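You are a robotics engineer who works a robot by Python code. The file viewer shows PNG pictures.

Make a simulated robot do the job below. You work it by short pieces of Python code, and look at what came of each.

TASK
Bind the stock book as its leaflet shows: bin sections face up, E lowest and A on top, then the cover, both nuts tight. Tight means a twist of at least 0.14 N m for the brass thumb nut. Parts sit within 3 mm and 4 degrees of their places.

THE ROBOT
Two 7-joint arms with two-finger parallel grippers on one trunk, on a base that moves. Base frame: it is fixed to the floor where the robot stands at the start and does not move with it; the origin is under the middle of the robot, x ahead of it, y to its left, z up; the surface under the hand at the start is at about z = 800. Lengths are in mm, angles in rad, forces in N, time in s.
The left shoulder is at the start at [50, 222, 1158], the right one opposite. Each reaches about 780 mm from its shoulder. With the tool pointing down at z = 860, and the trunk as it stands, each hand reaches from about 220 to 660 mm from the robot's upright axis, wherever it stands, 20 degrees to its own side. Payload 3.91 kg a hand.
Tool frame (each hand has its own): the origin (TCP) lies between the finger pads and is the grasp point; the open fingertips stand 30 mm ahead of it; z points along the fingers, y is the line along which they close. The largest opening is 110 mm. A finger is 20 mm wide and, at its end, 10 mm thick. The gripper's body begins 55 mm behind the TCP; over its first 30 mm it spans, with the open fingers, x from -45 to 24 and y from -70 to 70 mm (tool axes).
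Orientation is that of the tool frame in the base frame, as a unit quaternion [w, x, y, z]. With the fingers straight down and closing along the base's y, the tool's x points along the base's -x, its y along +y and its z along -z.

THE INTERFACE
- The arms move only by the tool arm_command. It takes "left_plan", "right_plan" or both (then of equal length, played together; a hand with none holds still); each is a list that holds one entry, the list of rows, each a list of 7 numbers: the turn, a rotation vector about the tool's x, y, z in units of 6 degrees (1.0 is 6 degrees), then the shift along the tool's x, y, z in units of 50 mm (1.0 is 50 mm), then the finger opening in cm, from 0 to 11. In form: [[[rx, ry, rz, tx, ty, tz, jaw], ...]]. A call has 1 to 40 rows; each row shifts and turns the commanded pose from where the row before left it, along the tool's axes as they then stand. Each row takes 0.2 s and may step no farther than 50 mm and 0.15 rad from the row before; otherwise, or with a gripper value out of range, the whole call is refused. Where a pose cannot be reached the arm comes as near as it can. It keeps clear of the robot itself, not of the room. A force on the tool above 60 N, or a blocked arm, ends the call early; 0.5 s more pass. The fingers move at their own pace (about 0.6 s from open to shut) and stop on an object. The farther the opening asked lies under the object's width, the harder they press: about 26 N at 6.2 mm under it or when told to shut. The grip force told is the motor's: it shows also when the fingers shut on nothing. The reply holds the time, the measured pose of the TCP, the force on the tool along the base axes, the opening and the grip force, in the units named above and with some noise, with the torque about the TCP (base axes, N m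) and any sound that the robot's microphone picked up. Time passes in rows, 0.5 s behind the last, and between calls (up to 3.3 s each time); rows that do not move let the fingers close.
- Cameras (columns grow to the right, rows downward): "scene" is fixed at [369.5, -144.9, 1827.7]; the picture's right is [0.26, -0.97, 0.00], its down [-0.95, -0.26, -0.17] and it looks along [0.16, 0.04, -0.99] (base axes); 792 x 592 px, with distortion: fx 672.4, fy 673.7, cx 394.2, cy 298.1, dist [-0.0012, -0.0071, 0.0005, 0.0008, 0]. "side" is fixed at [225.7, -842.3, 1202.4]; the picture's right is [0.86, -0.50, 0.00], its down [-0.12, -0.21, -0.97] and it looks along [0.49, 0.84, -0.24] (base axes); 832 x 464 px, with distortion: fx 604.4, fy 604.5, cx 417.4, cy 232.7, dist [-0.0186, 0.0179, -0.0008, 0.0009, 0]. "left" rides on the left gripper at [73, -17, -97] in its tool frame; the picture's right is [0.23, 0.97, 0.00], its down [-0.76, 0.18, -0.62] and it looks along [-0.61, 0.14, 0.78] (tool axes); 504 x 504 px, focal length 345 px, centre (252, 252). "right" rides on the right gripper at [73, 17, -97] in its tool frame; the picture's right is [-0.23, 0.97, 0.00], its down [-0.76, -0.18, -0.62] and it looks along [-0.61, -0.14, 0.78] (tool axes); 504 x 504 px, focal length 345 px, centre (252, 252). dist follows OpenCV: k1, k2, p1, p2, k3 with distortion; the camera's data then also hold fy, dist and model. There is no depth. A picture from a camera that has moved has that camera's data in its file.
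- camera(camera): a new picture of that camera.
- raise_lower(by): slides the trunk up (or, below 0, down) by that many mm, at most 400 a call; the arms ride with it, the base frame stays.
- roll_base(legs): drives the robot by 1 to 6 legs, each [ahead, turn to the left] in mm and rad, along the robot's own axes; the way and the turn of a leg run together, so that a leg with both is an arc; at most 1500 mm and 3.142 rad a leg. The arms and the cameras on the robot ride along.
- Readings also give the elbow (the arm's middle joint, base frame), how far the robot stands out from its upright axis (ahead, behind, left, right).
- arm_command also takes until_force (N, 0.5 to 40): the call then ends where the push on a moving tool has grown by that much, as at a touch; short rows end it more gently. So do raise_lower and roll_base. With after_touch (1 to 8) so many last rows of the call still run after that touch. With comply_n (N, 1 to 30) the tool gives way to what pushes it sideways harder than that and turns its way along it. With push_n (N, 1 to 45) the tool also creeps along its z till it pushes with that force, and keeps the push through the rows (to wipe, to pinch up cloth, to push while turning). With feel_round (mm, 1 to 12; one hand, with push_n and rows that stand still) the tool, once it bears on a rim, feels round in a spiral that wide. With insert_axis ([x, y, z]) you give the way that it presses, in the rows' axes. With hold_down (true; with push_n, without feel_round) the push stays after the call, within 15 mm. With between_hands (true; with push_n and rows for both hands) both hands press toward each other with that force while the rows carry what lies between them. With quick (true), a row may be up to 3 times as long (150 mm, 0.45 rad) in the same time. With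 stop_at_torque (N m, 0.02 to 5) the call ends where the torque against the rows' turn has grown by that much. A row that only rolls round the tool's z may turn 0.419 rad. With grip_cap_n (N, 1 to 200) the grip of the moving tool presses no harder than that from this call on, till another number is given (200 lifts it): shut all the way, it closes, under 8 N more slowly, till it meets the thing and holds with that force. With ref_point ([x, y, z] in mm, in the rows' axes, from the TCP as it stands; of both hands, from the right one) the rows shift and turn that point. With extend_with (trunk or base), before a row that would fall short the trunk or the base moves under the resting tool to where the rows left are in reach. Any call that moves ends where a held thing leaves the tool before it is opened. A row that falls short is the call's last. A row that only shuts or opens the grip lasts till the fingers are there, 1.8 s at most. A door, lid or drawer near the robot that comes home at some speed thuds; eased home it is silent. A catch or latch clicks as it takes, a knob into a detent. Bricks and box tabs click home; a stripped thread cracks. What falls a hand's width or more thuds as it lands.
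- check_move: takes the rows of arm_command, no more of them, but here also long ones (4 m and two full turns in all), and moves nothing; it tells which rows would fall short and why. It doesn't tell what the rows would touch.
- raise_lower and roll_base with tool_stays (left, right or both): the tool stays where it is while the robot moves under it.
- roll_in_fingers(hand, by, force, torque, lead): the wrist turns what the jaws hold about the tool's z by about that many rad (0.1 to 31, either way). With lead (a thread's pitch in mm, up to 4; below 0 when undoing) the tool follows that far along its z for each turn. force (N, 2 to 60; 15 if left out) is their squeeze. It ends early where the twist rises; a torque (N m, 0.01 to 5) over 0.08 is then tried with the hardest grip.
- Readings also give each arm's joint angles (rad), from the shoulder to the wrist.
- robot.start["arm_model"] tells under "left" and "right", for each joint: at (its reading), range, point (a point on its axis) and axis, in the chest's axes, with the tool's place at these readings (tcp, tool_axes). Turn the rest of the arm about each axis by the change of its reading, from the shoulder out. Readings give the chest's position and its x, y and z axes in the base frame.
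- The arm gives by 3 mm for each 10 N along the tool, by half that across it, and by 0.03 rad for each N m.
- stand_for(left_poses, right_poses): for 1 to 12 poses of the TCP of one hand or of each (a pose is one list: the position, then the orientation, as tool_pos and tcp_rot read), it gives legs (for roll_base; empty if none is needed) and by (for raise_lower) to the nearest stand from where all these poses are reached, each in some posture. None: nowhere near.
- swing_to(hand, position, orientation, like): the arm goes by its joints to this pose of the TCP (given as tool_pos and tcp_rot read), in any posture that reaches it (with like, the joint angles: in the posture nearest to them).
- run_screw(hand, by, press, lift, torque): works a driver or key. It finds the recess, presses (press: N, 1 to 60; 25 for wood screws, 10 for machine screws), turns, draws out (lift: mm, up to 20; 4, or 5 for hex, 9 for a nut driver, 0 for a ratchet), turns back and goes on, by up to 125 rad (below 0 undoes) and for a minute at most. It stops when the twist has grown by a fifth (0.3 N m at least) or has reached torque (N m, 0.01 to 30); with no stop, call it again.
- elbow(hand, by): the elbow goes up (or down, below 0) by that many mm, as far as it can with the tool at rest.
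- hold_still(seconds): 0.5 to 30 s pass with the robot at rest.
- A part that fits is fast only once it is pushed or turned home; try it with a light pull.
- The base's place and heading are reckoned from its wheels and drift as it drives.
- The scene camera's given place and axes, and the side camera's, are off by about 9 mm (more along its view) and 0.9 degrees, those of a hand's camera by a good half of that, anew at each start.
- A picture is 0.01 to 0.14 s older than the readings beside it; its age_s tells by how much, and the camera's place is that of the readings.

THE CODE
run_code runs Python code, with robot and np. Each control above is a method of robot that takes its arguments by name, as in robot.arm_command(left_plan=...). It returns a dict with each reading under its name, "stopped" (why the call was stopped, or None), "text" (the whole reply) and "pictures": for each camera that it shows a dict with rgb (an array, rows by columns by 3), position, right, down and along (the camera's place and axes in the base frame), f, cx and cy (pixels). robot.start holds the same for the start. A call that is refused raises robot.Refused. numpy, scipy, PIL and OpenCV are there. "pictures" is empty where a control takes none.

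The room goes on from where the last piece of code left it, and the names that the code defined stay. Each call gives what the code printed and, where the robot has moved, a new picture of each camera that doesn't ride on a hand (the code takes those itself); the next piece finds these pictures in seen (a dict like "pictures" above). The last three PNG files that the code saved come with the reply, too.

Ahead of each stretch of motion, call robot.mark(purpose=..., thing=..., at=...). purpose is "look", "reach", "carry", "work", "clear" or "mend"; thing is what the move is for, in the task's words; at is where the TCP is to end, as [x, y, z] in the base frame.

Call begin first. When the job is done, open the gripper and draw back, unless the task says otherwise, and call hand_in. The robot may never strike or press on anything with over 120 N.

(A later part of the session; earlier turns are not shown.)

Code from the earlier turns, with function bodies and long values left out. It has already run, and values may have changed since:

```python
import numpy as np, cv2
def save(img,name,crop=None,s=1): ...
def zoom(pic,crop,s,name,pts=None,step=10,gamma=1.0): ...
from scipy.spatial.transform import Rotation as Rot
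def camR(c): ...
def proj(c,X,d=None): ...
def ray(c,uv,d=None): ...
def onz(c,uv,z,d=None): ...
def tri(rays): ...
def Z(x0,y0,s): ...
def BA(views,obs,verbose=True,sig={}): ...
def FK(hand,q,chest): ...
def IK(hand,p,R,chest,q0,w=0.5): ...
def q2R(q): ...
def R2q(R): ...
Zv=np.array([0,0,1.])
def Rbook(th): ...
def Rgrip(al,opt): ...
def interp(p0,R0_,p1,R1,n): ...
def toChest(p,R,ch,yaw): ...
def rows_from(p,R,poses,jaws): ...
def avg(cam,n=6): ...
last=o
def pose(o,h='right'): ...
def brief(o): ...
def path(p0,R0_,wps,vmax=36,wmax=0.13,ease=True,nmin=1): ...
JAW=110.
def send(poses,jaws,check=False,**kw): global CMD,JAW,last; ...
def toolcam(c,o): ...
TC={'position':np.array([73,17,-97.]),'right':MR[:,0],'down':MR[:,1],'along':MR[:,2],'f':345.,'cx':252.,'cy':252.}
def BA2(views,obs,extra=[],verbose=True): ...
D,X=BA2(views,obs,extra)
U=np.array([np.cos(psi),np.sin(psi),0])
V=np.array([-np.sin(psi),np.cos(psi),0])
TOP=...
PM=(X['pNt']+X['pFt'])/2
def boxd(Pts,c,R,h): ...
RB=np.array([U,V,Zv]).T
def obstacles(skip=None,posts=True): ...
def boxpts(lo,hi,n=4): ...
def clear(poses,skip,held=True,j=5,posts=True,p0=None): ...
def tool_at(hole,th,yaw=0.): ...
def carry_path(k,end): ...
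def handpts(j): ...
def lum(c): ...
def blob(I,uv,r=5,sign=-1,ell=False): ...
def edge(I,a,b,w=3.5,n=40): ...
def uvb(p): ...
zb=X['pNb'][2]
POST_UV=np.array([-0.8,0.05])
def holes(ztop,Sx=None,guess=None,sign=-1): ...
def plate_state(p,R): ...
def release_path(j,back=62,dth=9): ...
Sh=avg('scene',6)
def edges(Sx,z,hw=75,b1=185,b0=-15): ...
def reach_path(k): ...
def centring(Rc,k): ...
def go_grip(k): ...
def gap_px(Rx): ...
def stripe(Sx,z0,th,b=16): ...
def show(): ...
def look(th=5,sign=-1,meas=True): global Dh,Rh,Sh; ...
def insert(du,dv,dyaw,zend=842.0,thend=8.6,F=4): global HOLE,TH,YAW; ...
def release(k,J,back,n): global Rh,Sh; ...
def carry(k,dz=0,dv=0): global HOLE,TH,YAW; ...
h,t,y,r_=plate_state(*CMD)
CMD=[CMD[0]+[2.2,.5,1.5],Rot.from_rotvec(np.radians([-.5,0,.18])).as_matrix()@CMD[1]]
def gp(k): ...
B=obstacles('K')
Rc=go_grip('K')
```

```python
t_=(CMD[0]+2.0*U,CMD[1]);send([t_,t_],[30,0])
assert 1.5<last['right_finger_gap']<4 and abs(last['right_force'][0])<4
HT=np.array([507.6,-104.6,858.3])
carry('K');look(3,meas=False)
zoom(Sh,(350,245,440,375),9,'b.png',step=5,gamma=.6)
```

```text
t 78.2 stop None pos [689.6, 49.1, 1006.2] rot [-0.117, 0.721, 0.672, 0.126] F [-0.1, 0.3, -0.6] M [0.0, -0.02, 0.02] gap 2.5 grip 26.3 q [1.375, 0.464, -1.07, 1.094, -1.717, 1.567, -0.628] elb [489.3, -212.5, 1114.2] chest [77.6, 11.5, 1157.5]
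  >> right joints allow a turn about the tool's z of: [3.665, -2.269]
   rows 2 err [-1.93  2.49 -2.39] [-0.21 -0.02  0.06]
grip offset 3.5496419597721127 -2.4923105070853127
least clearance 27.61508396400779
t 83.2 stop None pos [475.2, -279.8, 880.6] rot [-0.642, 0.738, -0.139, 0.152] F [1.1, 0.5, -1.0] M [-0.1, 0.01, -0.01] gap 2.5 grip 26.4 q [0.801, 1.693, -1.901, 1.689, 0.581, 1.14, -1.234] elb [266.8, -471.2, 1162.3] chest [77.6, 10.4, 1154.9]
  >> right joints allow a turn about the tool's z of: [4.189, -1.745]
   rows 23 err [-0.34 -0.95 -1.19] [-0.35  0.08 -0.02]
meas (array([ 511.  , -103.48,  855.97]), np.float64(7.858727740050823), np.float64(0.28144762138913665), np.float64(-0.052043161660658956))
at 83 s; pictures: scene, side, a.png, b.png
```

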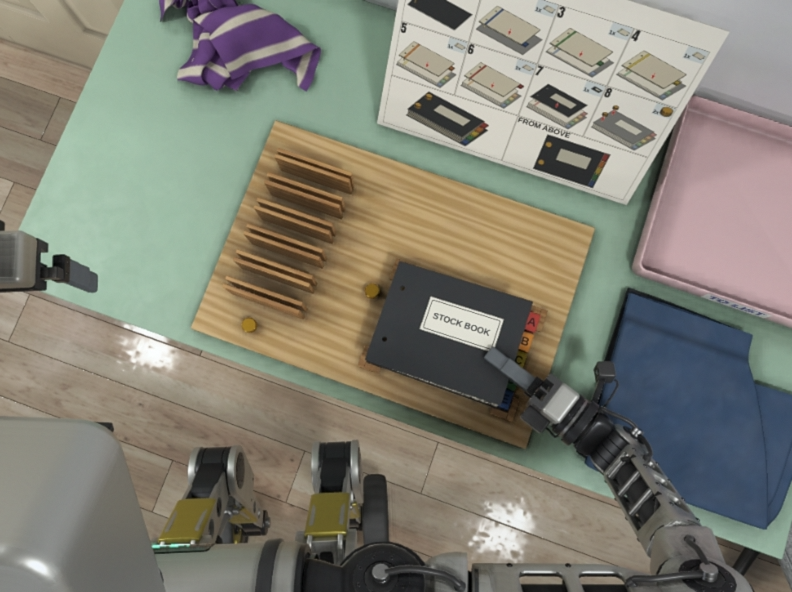

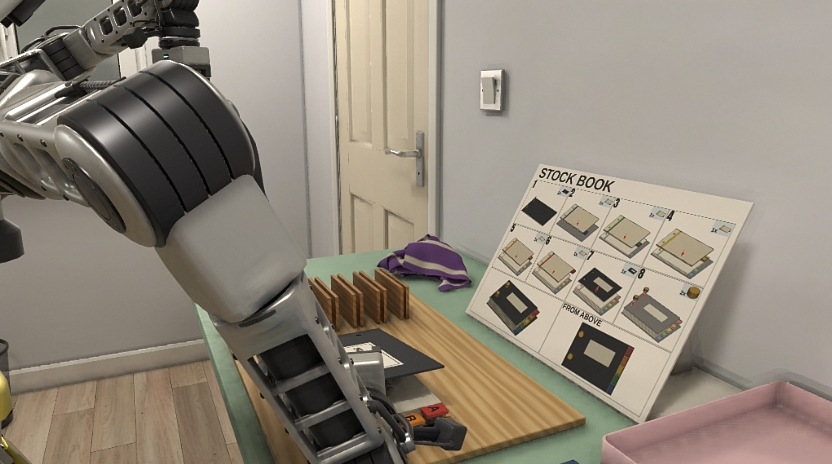

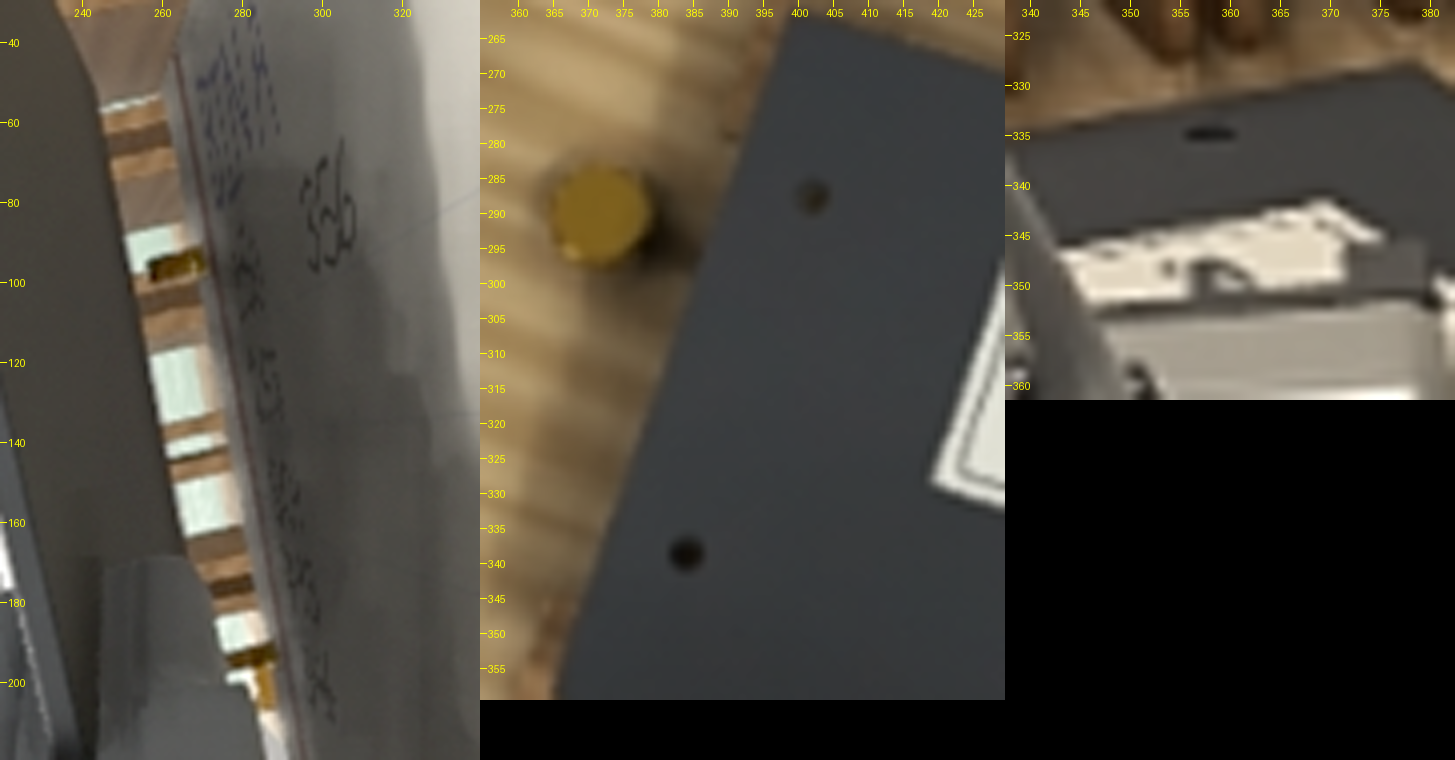

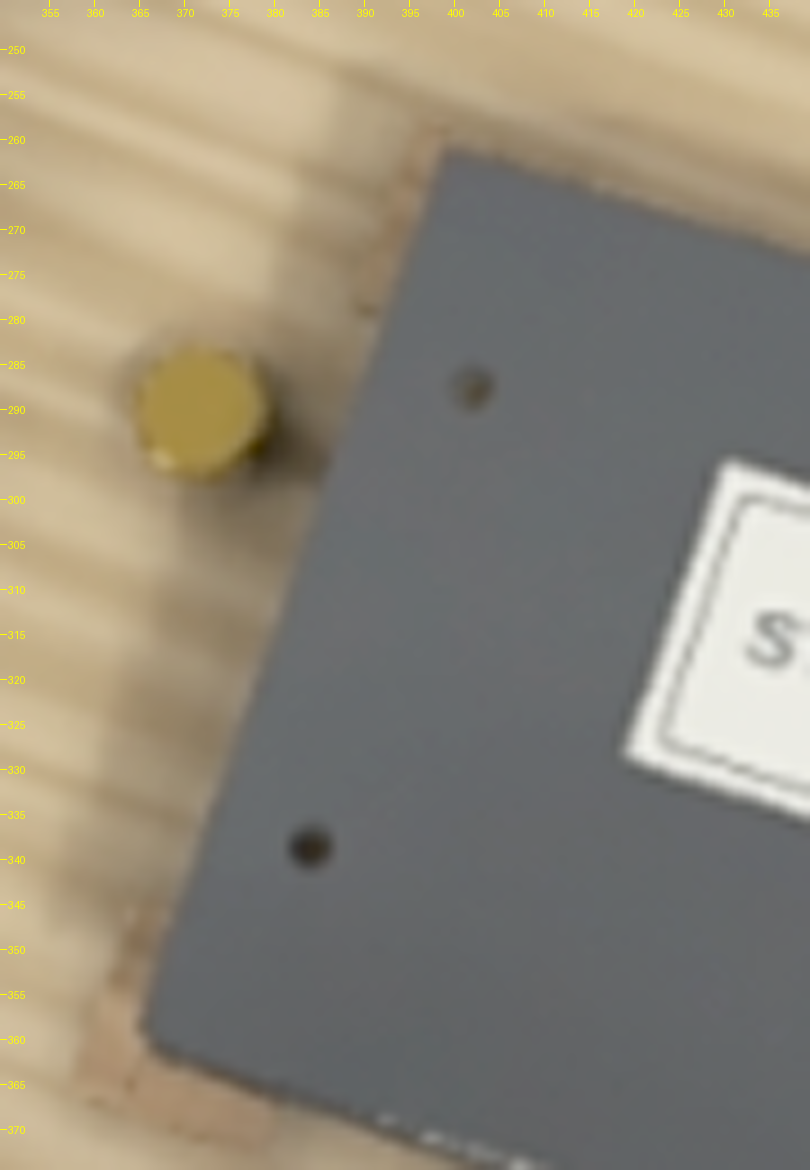

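```python
m,yw,_=holes(855.7,Sh)
def label(Sx,z0,th):
    I=lum(Sx)
    def W(q):
        p,v=ray(Sx,q,D['scene']);n=V*np.sin(th)+Zv*np.cos(th);o=np.r_[PM[:2],z0];return uvb(p+v*((o-p)@n)/(v@n))-POST_UV
    c=[(429.5,295.3),(419,329),(492,354),(503,320)]
    for nm,a,b in [('left',c[0],c[1]),('near',c[1],c[2]),('far',c[0],c[3])]:
        a=np.array(a);b=np.array(b);e=edge(I,a+(b-a)*.1,a+(b-a)*.8,w=2.0);w=np.array([W(q) for q in e]);print('  ',nm,w[:20].mean(0),w[20:].mean(0))
label(Sh,855.7,np.radians(7.9))
```

```text
hole [383.98 338.74   2.26   0.97  59.42 -44.4 ] [-40.5   1.4]
  hole [402.31 287.68   2.16   1.16  60.78 -24.06] [39.36  1.31]
  off [0.23 1.3 ] yaw deg -0.14878180539281272 spacing 79.85272135444268
   left [ 27.66 -41.6 ] [  9.05 -41.77]
   near [ -9.2  -71.94] [  -8.98 -111.2 ]
   far [ 41.44 -70.58] [  41.76 -110.37]
at 83 s; pictures: none, as the robot has not moved
```

```python
insert(-0.3,-2.2,-0.1,zend=844.8,thend=8.2);look(3,meas=False)
```

```text
t 84.5 stop None pos [474.4, -280.3, 869.3] rot [-0.64, 0.741, -0.139, 0.15] F [-0.7, -0.1, 0.4] M [-0.09, 0.02, 0.0] gap 2.5 grip 26.1 q [0.789, 1.66, -1.915, 1.653, 0.595, 1.155, -1.255] elb [275.4, -471.3, 1155.4] chest [77.6, 10.4, 1154.9]
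  >> right joints allow a turn about the tool's z of: [4.189, -1.745]
   rows 4 err [-0.4   0.36 -3.51] [-0.01  0.28  0.24]
meas (array([ 509.59, -104.04,  843.41]), np.float64(8.232419715778175), np.float64(0.44046670525066733), np.float64(-0.28143830086567645))
at 84 s; pictures: scene, side, a.png
```

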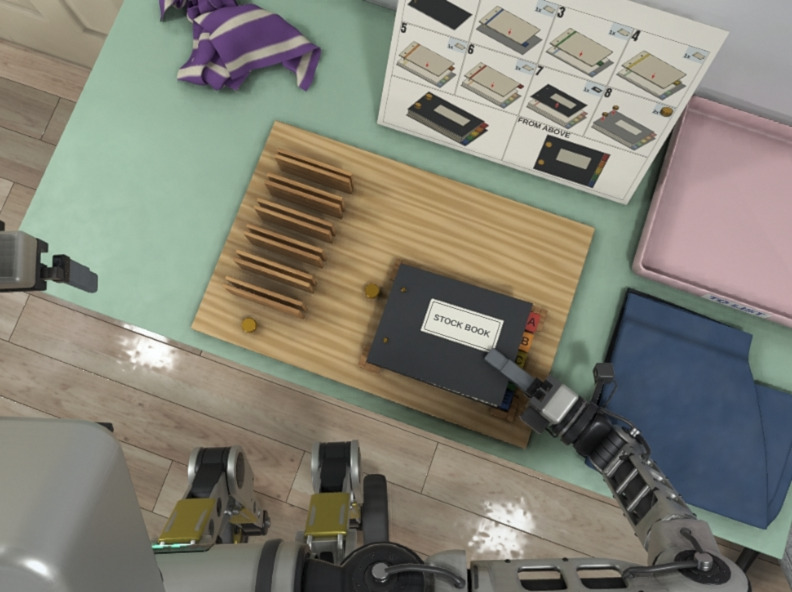

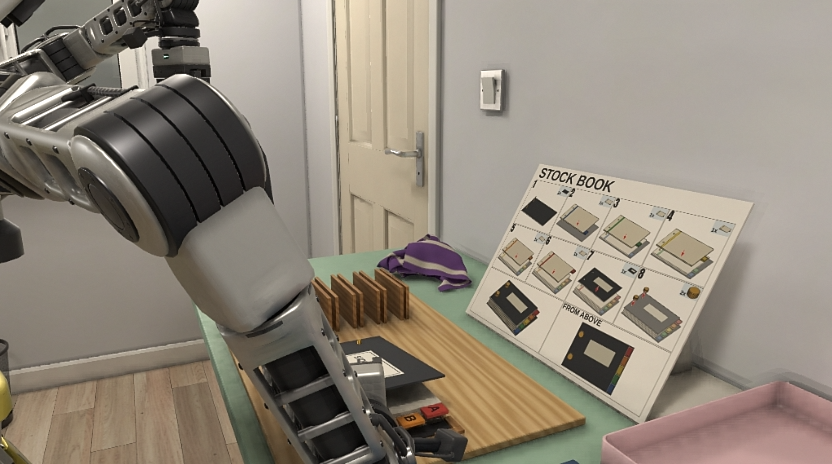

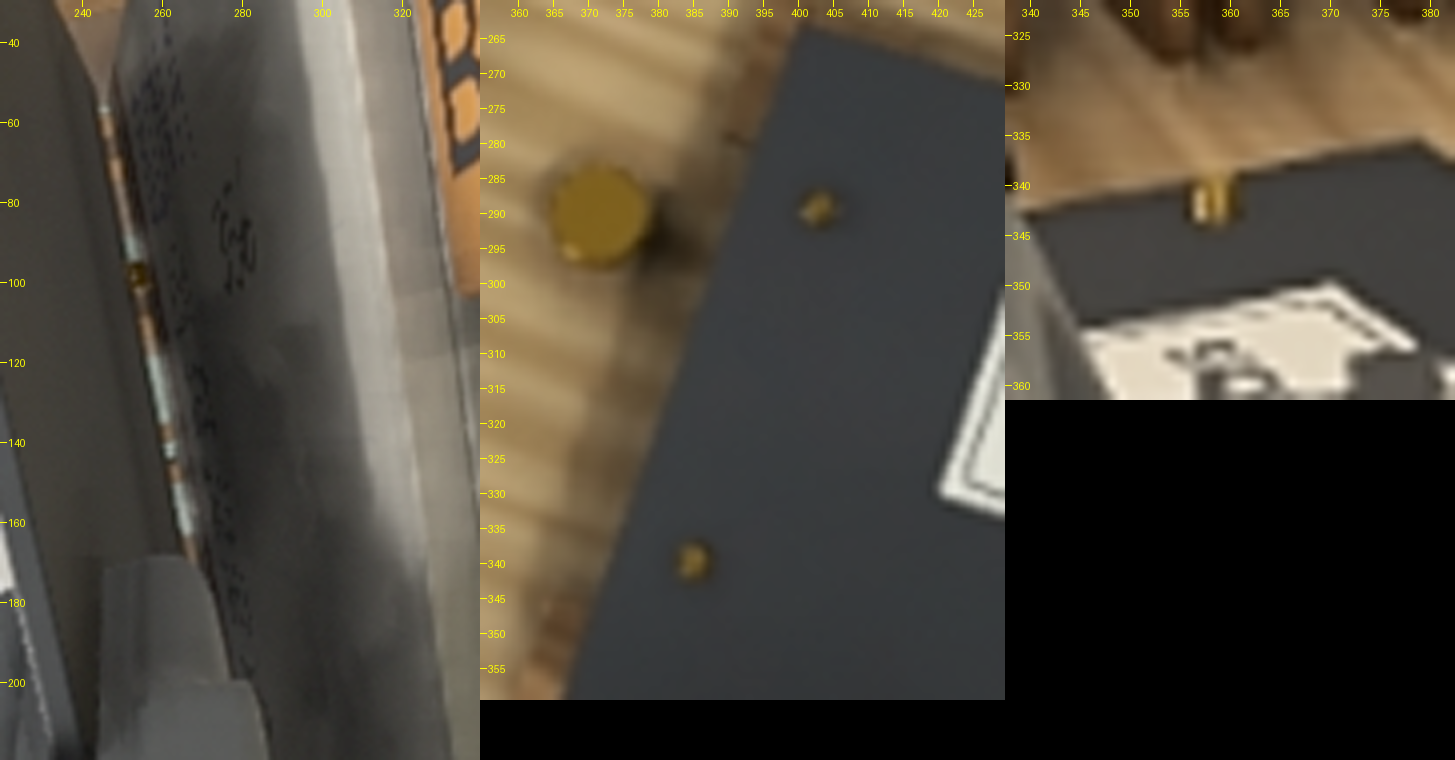

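```python
release('K',18,58,6);label(Sh,zb+28,0)
```

```text
t 86.2 stop None pos [470.7, -333.5, 875.3] rot [-0.579, 0.789, -0.13, 0.158] F [0.3, 1.3, -0.5] M [0.0, -0.01, 0.03] gap 18.7 grip 0.0 q [0.766, 1.765, -1.864, 1.592, 0.463, 1.14, -1.169] elb [255.7, -476.3, 1180.0] chest [77.5, 10.4, 1154.9]
  >> right joints allow a turn about the tool's z of: [4.189, -1.92]
   rows 5 err [-0.23  1.14 -2.17] [-0.03  0.12  0.1 ]
   left [ 31.05 -42.99] [ 12.07 -43.52]
   near [ -8.86 -72.49] [  -8.26 -113.07]
   far [ 43.06 -71.1 ] [  43.93 -112.22]
at 86 s; pictures: scene, side, a.png
```

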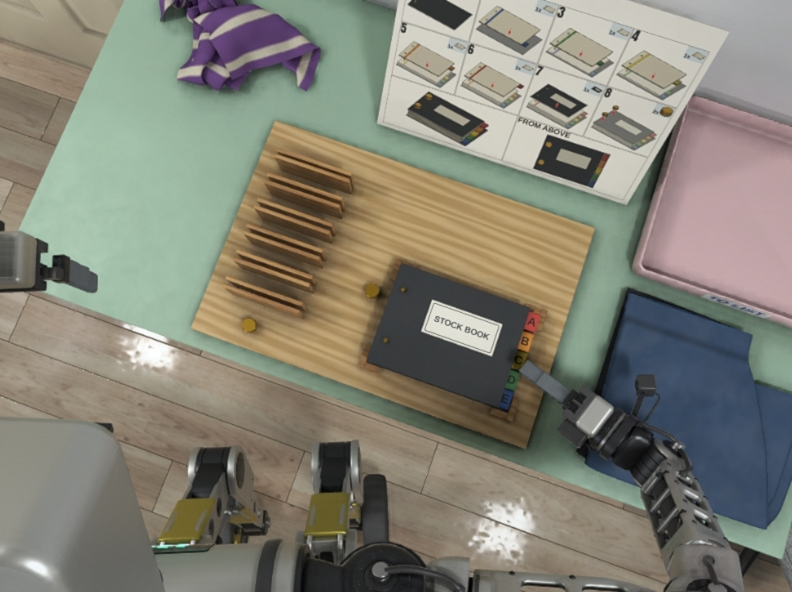

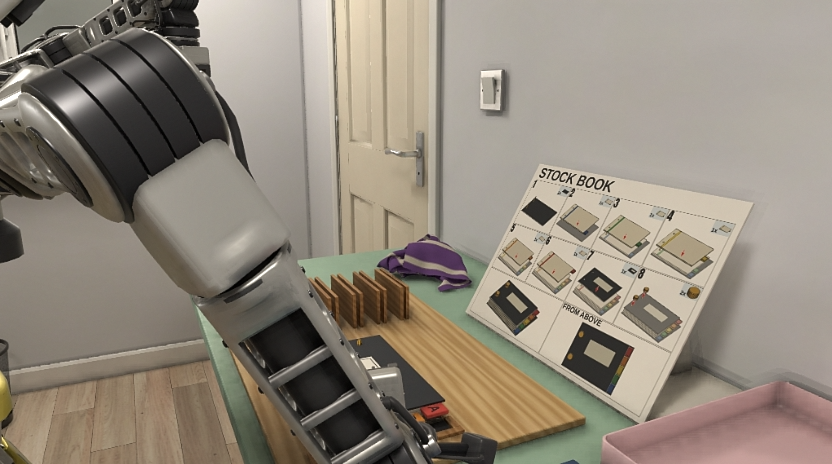

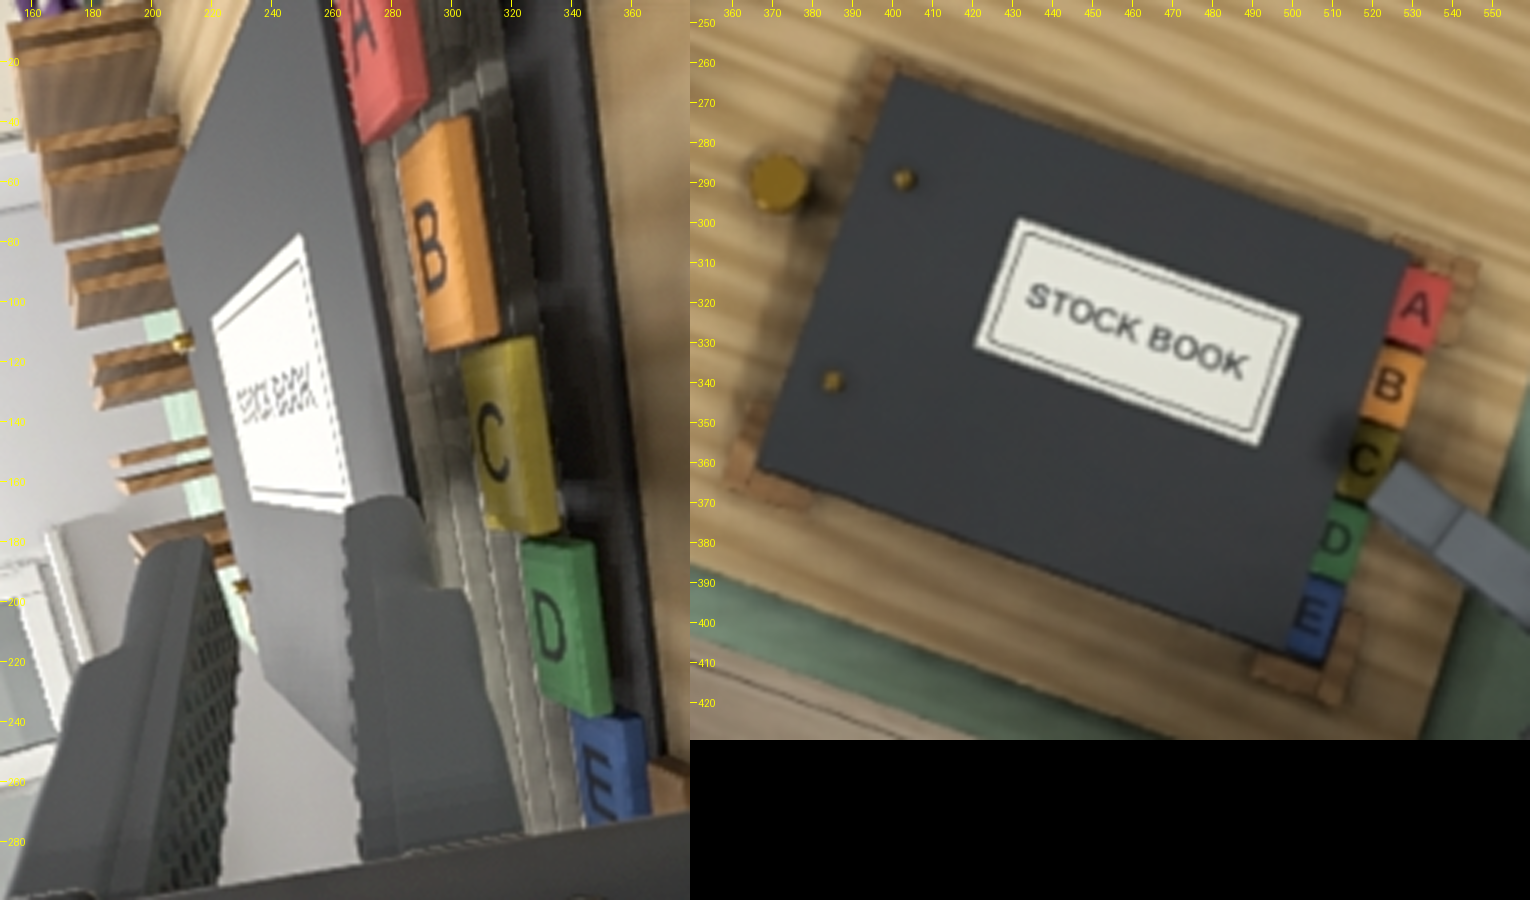

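```python
def label(Sx,z0,c=[(431.5,298.5),(420.7,331),(491.3,355.5),(501.5,323)]):
    I=lum(Sx)
    for nm,a,b in [('left',c[0],c[1]),('near',c[1],c[2]),('far',c[0],c[3])]:
        a=np.array(a);b=np.array(b);e=edge(I,a+(b-a)*.1,a+(b-a)*.9,w=2.0);w=np.array([uvb(onz(Sx,q,z0,D['scene']))-POST_UV for q in e]);print('  ',nm,w[:20].mean(0),w[20:].mean(0))
label(Sh,zb+28);edges(Sh,zb+28,78,185,-18)
def Rdown(roll=0.): return Rot.from_rotvec([0,0,-roll]).as_matrix()@np.array([V,U,-Zv]).T
N1=np.array([537.3,-61.7,844.3]);N2=np.array([437.0,104.3,844.3])
p0,R0_=CMD;Rn=Rdown();rv=Rot.from_matrix(Rn@R0_.T).as_rotvec();Rt=lambda t:Rot.from_rotvec(rv*t).as_matrix()@R0_
pre=N1+[0,0,50]
pp=path(p0,R0_,[(p0+(pre-p0)*.07+[0,0,32],Rt(.13)),(p0+(pre-p0)*.6+[0,0,45],Rt(.65)),(pre,Rn)],vmax=38,wmax=.135)
B=obstacles();B['book']=(np.r_[(PM-85*V)[:2],829],RB,np.array([78,103,14.5]))
print([round(min(boxd(p_+handpts(34)@R_.T,*b).min() for b in B.values())) for p_,R_ in pp])
robot.mark(purpose='reach',thing='brass thumb nut',at=N1.tolist())
send(pp,[JAW]*2+list(np.linspace(JAW,36,4))+[36]*(len(pp)-6),check=True)
Rn1=avg('right',3);on1=last;Dn1=avg('side',3)
zoom(Rn1,(100,60,400,320),4,'a.png',step=20,gamma=.8)
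```

```text
left [ 26.59 -44.77] [  5.57 -44.78]
   near [ -9.65 -77.5 ] [  -9.72 -122.37]
   far [ 41.03 -76.74] [  40.98 -121.63]
   far [ 78.66 -70.66] [  78.85 -134.77]
   near [-79.04 -70.65] [ -79.05 -134.74]
   spine [-25.9   17.06] [25.39 17.75]
[20, 27, 31, 34, 38, 41, 43, 45, 47, 49, 50, 49, 46, 37, 28, 26, 27]
t 90.0 stop None pos [537.5, -60.6, 890.4] rot [0.001, 0.731, 0.682, 0.0] F [0.8, 0.0, 0.4] M [0.0, 0.02, 0.01] gap 36.4 grip 0.0 q [1.059, 0.855, -1.178, 1.901, -1.885, 1.67, -0.229] elb [432.6, -330.3, 1057.3] chest [77.3, 12.7, 1154.1]
  >> right joints allow a turn about the tool's z of: [3.316, -2.793]
   rows 17 err [ 0.2  1.1 -3.9] [-0.08 -0.08  0.13]
at 90 s; pictures: scene, side, a.png
```

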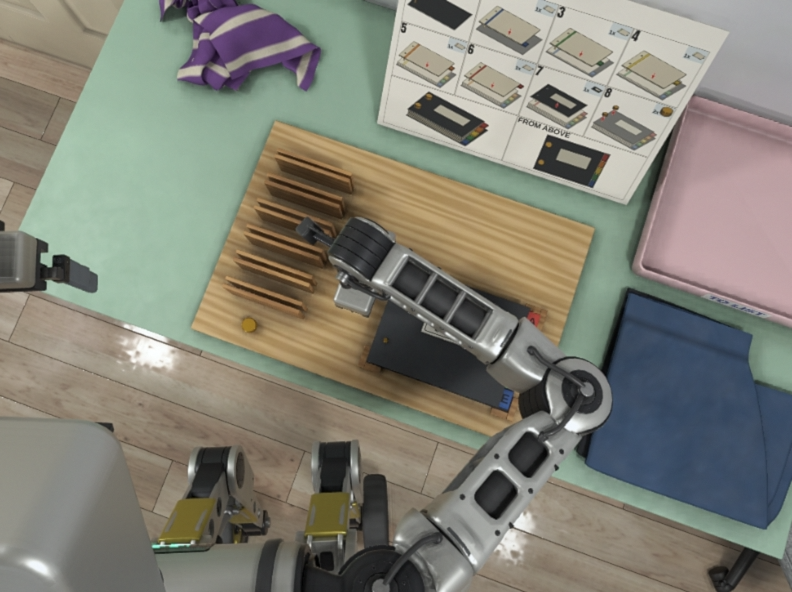

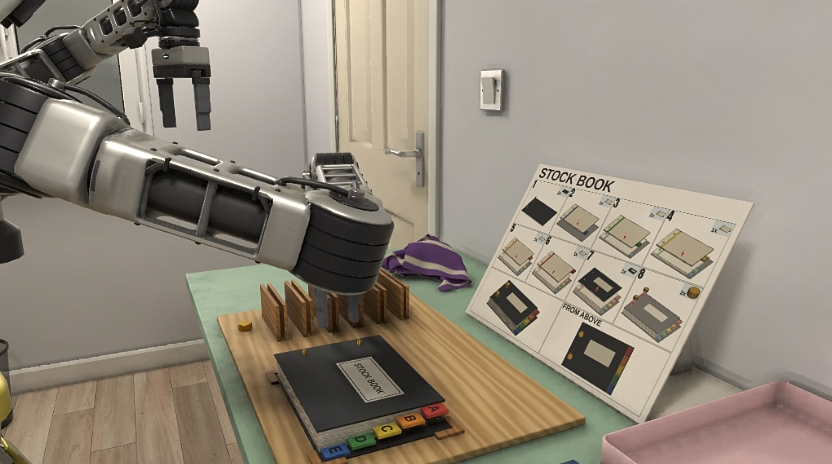

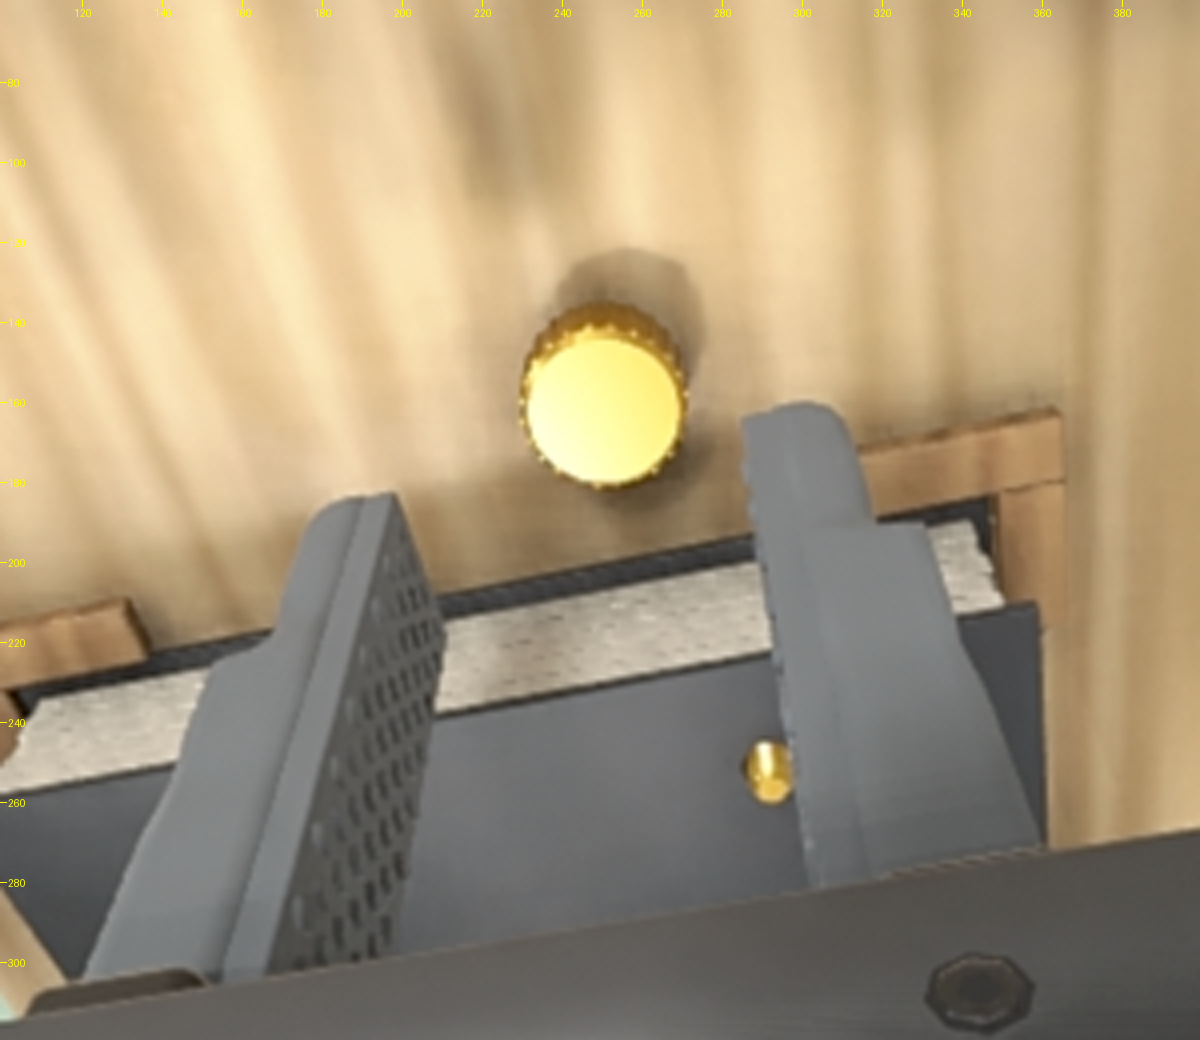

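```python
zz=Z(100,60,4)
def in_tool(uv,zw,o=None):
    p,R=pose(o or last);o_,v_=ray(TC,uv,D['right']);n_=R.T@Zv;t=(zw-p[2]-o_@n_)/(v_@n_);q=o_+t*v_;return q,p+R@q
for dzz in (0,1.5,3):
    a=in_tool(zz(604,411),820.7+dzz);b=in_tool(zz(772,788),849+dzz);c=in_tool(zz(997,496),813.2+dzz)
    print(dzz,'nut',*a,'post',*b,'corner',c[1],'dia',np.linalg.norm(in_tool(zz(520,405),819+dzz)[0]-in_tool(zz(689,405),819+dzz)[0]))
print(X['n1'],X['pFt'],X['bFL'])
p,R=pose(last)
pts=[p+R@np.array([sx*9.6,sy*y,29.6]) for sx in(-1,1) for sy in(-1,1) for y in (18.2,28)]
zoom(Dn1,(295,280,385,360),12,'b.png',step=5,gamma=.7,pts=proj(Dn1,np.array(pts)-[0,0,1.5],D['side']))
```

```text
0 nut [-3.82  0.98 69.71] [538.31 -64.58 820.7 ] post [-49.73  13.9   41.49] [ 547.98 -111.24  849.  ] corner [588.02 -96.82 813.2 ] dia 22.70020278518244
1.5 nut [-3.17  1.13 68.21] [538.5  -63.94 822.2 ] post [-48.49  13.96  39.99] [ 548.12 -110.    850.5 ] corner [587.79 -95.95 814.7 ] dia 22.50638132024558
3 nut [-2.53  1.29 66.71] [538.7  -63.31 823.7 ] post [-47.25  14.01  38.49] [ 548.26 -108.76  852.  ] corner [587.57 -95.08 816.2 ] dia 22.312559855308713
[537.07 -61.65 820.7 ] [ 547.31 -108.41  848.36] [586.57 -93.2  813.19]
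at 90 s; pictures: b.png
```

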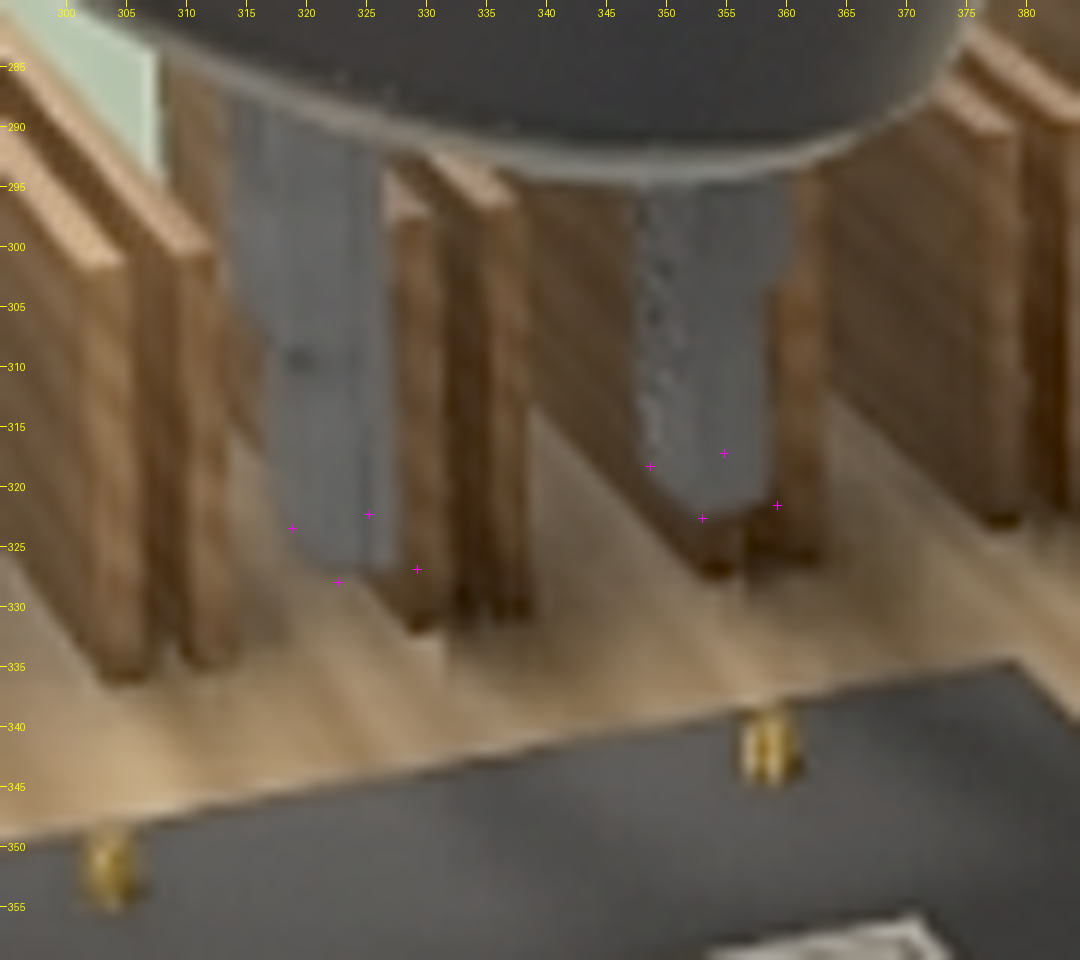

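```python
tg=CMD[0]-2.7*V+1.2*U+[0,0,-45.0]
send(path(*CMD,[(CMD[0]-2.7*V+1.2*U+[0,0,-22],Rn),(tg,Rn)],vmax=16),36)
Rn2=avg('right',3);on2=last;Dn2=avg('side',3)
th_=np.linspace(0,2*np.pi,24,endpoint=False)
def ring(x,y,z,r=11): return proj(TC,np.c_[x+r*np.cos(th_),y+r*np.sin(th_),z+0*th_],D['right'])
zoom(Rn2,(170,140,330,280),7,'a.png',step=10,gamma=.9,pts=np.vstack([ring(0,0,22),ring(0,0,32.2)[[0,1,2,3,4,20,21,22,23]]]))
zoom(Dn2,(295,300,385,380),12,'b.png',step=5,gamma=.7)
```

```text
t 91.2 stop None pos [539.8, -63.4, 845.5] rot [0.0, 0.731, 0.682, 0.001] F [0.2, -0.2, -0.8] M [-0.04, 0.0, -0.02] gap 36.4 grip 0.0 q [0.984, 0.848, -1.22, 1.847, -1.962, 1.571, -0.26] elb [426.9, -328.8, 1044.4] chest [77.4, 12.8, 1154.1]
  >> right joints allow a turn about the tool's z of: [3.491, -2.793]
   rows 4 err [ 1.5   1.08 -3.8 ] [ 0.08 -0.08  0.13]
at 91 s; pictures: scene, side, a.png, b.png
```

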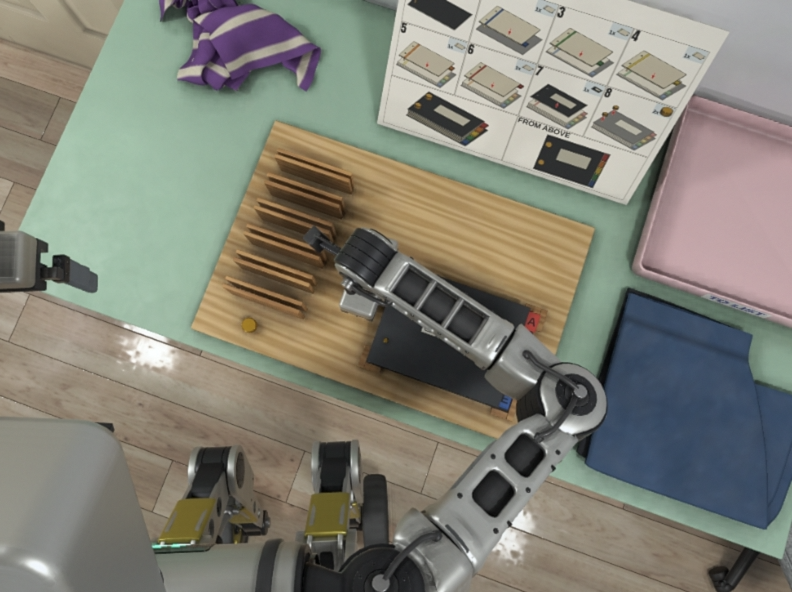

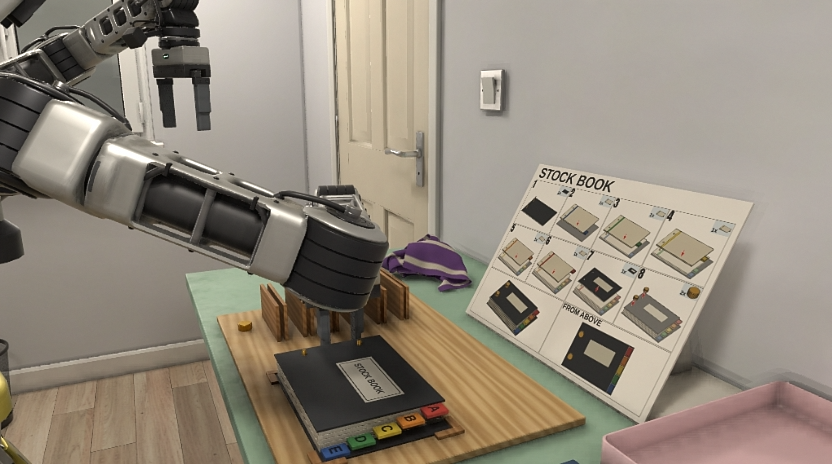

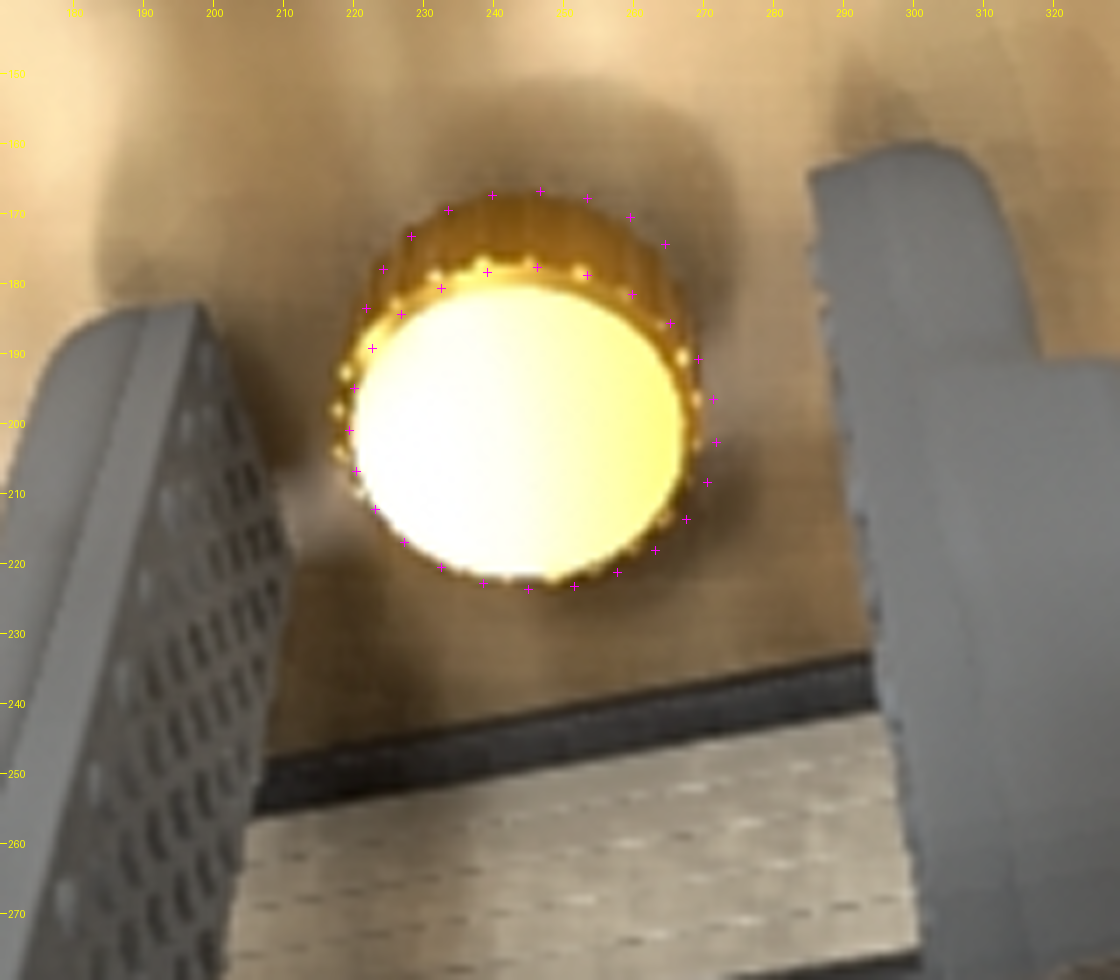

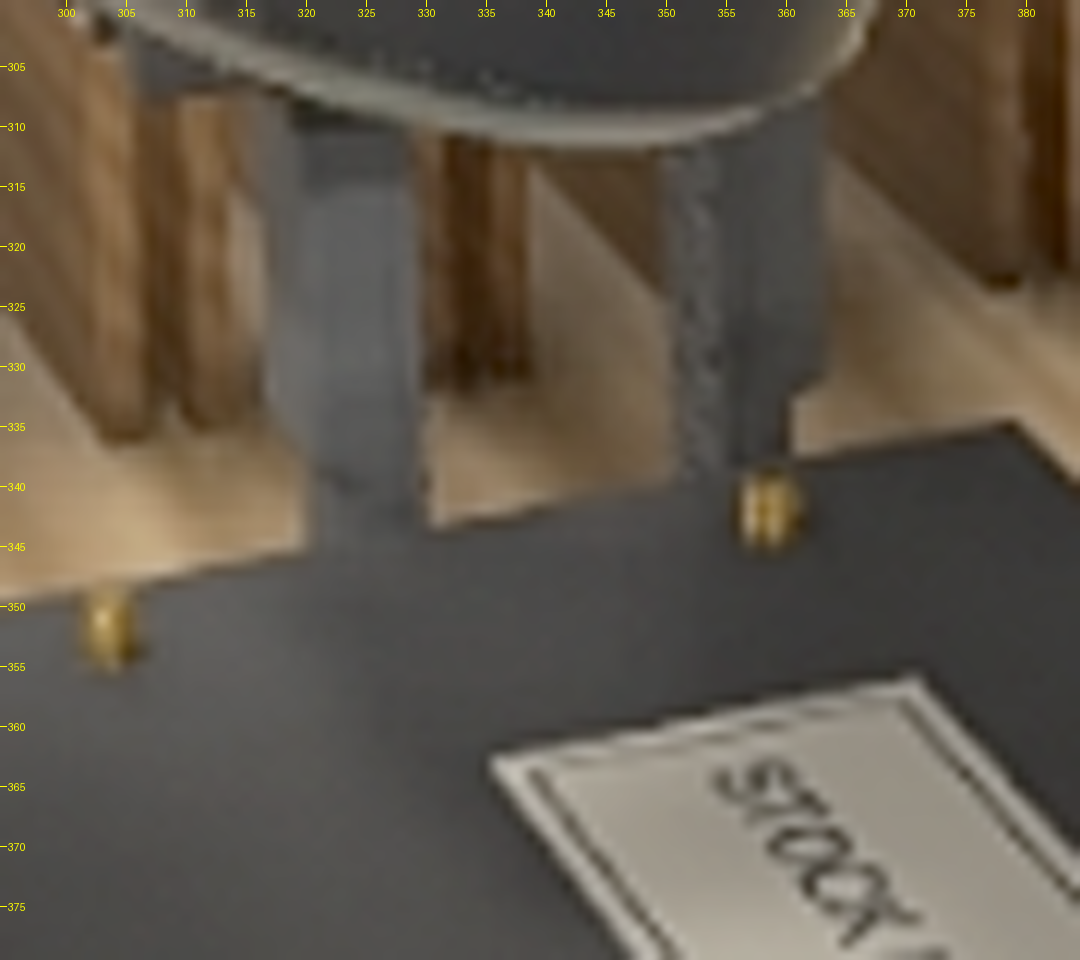

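```python
send([tuple(CMD)],0)
Rn3=avg('right',3)
assert 18<last['right_finger_gap']<23
c0=CMD[0].copy();hov=c0-44.9*V+11.6*U+[0,0,47.5]
robot.mark(purpose='carry',thing='brass thumb nut',at=(pose(last)[0]+hov-c0).tolist())
send(path(*CMD,[(c0+[0,0,26],Rn),(c0-10*V+2.5*U+[0,0,47],Rn),(hov,Rn)],vmax=20),0)
Rn4=avg('right',3);on4=last;Dn4=avg('side',5)
zoom(Rn4,(20,100,380,320),4,'a.png',step=20,gamma=.8,pts=np.vstack([ring(0,0,22),ring(0,0,32.2)[[0,1,2,3,4,20,21,22,23]]]))
zoom(Dn4,(330,300,390,355),16,'b.png',step=5,gamma=.7)
```

```text
t 91.7 stop None pos [539.6, -63.8, 845.5] rot [0.0, 0.731, 0.682, 0.001] F [-0.1, 0.1, 0.4] M [0.0, 0.02, 0.02] gap 20.7 grip 25.5 q [0.984, 0.85, -1.22, 1.848, -1.962, 1.571, -0.262] elb [427.2, -329.4, 1042.2] chest [77.3, 12.7, 1154.1]
  >> right_mean force: [0.19, 0.46, 0.07]
  >> right joints allow a turn about the tool's z of: [3.491, -2.793]
   rows 1 err [ 1.3   0.68 -3.8 ] [ 0.08 -0.08  0.13]
t 93.3 stop None pos [544.5, -111.7, 895.2] rot [0.0, 0.73, 0.683, 0.001] F [0.6, 0.5, 0.3] M [0.0, 0.0, 0.0] gap 20.7 grip 25.8 q [1.031, 1.011, -1.141, 1.932, -1.845, 1.628, -0.339] elb [412.2, -367.1, 1072.9] chest [77.3, 12.7, 1154.1]
  >> right joints allow a turn about the tool's z of: [3.491, -2.618]
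   rows 6 err [-2.16 -1.61 -1.6 ] [ 0.08 -0.08  0.29]
at 93 s; pictures: scene, side, a.png, b.png
```

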